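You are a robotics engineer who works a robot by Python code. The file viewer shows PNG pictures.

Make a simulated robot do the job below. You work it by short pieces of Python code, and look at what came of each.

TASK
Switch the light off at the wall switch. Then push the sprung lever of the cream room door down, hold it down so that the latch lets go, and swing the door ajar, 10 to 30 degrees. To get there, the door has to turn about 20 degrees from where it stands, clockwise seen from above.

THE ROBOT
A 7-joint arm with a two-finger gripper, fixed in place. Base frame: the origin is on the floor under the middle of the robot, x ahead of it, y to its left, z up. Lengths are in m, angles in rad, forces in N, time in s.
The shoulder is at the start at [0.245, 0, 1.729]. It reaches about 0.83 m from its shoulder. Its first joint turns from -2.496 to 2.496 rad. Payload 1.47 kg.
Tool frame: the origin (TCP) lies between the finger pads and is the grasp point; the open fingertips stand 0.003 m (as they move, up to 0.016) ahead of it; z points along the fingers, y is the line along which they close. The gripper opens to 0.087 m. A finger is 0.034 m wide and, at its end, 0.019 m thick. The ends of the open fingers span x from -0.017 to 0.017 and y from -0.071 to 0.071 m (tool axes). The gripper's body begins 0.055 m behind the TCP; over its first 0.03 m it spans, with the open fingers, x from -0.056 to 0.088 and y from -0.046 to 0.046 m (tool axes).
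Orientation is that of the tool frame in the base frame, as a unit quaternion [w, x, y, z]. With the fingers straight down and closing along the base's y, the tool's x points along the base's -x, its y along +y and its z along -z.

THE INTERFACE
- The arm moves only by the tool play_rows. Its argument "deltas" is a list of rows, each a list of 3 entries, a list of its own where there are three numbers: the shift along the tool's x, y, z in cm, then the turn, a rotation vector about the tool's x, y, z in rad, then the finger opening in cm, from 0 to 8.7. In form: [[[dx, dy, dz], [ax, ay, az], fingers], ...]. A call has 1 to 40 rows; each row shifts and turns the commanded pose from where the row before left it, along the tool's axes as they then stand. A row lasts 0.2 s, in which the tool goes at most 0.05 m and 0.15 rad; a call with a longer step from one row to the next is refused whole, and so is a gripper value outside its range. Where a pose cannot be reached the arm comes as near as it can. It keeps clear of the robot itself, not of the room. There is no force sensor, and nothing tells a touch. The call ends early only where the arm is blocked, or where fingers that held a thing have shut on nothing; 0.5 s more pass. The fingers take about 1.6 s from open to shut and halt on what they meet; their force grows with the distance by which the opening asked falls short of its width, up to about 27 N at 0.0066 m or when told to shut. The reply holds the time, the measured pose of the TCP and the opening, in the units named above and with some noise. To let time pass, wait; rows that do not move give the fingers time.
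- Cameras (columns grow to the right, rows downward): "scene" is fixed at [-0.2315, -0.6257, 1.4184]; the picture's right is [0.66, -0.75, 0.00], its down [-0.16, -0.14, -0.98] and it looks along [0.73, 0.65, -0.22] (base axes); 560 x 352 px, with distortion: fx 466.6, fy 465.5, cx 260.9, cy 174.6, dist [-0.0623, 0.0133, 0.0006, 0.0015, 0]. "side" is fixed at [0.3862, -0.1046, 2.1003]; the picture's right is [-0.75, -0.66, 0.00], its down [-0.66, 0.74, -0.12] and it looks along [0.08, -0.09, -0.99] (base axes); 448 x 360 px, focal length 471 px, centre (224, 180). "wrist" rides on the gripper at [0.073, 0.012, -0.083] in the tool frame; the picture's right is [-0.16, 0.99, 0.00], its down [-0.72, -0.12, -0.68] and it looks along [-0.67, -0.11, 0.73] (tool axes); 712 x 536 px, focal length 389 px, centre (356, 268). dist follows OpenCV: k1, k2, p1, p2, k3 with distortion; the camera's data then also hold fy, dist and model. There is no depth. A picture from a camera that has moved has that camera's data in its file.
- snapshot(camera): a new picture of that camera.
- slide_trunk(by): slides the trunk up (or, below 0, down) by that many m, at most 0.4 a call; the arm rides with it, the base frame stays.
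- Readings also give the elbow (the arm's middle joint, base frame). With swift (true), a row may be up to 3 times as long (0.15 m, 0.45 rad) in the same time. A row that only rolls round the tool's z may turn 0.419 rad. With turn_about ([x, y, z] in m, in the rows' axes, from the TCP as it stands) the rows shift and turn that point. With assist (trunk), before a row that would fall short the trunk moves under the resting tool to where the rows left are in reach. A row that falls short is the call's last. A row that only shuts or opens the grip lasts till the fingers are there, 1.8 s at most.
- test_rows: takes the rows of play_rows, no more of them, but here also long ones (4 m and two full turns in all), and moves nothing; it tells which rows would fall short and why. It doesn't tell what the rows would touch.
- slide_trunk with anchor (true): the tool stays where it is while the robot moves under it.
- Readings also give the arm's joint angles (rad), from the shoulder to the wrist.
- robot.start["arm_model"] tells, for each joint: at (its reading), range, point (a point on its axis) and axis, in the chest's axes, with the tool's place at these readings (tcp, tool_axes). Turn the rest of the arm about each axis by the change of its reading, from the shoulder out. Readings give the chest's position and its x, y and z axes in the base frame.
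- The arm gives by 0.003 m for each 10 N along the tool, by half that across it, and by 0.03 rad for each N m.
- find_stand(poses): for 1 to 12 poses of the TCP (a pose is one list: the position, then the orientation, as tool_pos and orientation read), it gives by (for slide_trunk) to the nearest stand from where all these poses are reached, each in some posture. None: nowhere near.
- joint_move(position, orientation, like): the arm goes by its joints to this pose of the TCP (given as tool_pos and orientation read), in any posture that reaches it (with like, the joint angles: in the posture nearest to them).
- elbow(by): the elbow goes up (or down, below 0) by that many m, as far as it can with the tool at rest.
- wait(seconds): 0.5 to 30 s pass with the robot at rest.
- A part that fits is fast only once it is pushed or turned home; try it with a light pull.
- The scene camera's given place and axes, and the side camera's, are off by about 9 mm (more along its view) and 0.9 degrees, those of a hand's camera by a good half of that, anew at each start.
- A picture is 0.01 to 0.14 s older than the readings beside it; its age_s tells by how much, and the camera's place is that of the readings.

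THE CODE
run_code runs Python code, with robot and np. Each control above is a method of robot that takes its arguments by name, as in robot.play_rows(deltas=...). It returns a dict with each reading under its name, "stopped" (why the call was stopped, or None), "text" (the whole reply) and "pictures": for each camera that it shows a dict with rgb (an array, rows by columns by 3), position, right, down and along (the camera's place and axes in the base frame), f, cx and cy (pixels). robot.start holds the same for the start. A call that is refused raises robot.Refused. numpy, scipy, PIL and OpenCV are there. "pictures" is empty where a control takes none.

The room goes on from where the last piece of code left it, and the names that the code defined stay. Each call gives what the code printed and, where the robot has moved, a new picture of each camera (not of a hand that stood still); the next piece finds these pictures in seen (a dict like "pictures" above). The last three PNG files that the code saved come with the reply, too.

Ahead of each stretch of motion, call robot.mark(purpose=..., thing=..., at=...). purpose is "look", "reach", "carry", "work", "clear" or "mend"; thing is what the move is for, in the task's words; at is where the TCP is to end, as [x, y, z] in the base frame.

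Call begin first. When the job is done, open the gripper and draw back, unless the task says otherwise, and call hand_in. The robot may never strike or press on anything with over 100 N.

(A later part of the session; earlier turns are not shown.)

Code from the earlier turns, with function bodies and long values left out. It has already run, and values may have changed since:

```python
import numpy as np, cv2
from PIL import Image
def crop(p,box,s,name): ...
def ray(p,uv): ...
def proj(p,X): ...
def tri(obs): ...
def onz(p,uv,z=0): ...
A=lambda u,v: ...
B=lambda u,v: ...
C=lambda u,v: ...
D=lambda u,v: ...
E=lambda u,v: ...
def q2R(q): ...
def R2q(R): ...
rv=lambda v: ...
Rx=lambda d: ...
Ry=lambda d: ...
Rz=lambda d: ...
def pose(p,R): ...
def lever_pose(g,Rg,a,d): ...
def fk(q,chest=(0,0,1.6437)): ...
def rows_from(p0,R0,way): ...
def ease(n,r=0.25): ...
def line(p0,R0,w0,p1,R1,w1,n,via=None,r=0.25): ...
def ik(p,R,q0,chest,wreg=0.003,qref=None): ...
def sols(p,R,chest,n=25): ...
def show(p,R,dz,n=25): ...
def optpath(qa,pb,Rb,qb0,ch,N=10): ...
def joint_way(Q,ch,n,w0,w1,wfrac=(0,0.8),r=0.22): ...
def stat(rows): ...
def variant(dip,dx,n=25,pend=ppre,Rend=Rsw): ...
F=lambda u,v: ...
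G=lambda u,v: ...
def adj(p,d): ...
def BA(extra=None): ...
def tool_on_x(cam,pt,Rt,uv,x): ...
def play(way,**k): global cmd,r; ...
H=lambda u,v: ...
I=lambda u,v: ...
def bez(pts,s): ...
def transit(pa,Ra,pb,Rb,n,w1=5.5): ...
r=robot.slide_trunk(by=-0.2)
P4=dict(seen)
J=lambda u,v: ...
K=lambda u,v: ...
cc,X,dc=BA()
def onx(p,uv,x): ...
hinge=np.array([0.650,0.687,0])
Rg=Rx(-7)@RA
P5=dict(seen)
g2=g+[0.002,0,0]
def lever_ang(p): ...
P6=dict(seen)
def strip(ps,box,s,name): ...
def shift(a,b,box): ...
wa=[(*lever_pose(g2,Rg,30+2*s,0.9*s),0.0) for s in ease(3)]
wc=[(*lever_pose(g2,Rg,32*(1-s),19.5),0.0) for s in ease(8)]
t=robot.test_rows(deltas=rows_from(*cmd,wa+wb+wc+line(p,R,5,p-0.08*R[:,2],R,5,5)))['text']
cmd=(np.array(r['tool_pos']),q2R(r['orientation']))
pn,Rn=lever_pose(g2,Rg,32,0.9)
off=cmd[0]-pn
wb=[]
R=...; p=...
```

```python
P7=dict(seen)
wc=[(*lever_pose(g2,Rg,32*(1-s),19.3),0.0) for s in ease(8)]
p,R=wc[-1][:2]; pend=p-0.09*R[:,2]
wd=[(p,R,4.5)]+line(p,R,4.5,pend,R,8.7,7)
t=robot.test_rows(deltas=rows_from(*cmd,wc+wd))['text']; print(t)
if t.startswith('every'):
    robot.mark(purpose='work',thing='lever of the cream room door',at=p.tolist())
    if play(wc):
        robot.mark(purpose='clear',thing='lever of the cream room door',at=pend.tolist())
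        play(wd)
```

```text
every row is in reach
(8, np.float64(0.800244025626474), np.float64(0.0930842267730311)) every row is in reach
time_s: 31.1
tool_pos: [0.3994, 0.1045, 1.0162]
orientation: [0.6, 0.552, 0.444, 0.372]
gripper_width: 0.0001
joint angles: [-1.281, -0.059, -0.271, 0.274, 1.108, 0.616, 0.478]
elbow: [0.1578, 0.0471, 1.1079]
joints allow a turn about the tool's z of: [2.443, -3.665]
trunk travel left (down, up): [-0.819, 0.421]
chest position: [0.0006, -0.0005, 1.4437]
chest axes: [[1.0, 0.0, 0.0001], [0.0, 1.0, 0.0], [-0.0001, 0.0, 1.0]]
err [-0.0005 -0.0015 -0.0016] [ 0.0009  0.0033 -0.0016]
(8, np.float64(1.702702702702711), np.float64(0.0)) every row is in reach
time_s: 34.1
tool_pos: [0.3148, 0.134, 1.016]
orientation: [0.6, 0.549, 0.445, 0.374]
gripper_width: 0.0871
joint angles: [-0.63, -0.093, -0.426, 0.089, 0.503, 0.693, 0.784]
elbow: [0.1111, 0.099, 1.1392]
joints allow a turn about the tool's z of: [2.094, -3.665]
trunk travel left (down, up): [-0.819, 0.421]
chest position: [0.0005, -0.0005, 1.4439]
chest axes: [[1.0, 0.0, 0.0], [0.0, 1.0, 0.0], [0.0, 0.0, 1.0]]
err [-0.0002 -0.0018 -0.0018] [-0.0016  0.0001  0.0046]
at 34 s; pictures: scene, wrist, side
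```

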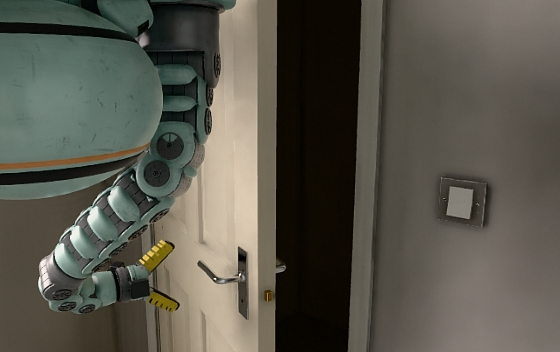

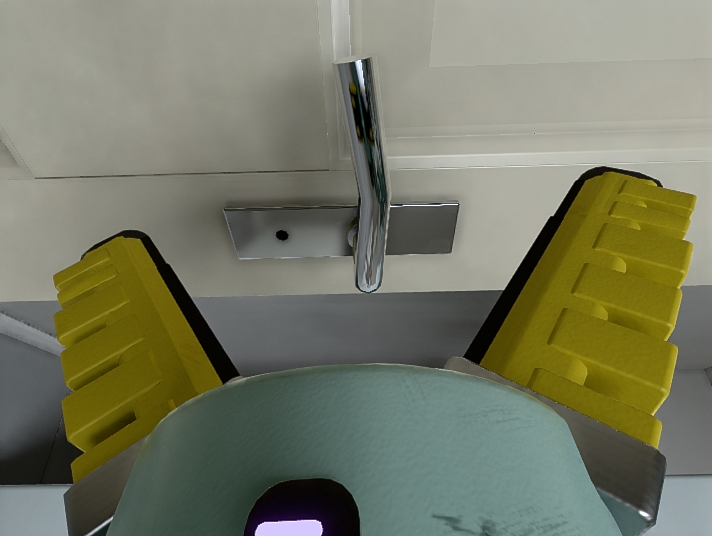

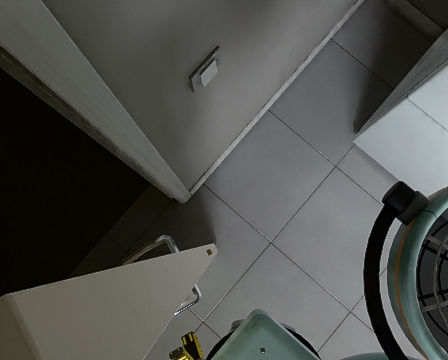

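```python
import time
P8=dict(seen); c8=adj(P8['wrist'],dc[2])
k,e=tri([(c8,(282.3,235.6)),(cc['scene'],(244,301.5))]); print(k,e)
a=lambda v:np.degrees(np.arctan2(v[1],v[0]))
print('door angle',a(X['key']-hinge)-a(k-hinge),np.linalg.norm((k-hinge)[:2]),np.linalg.norm((X['key']-hinge)[:2]))
b=onz(cc['side'],(217,252),0.008); print('from foot of door',a(np.array([0.657,-0.095,0])-hinge)-a(b-hinge))
time.sleep(3)
s=robot.snapshot(camera='wrist'); print(s['text'][:40],'drift px',shift(P8['wrist'],s['pictures']['wrist'],(215,195,340,270)))
```

```text
[0.4061 0.0116 0.9638] [0.0, 0.0]
door angle 19.802467152674765 0.718117505218988 0.7162941291006151
from foot of door 19.718663354731092
taken drift px [-0.0071 -0.0045]
at 34 s; pictures: none, as the robot has not moved
```

Request:
hand_in()

```text
Handed in.
```

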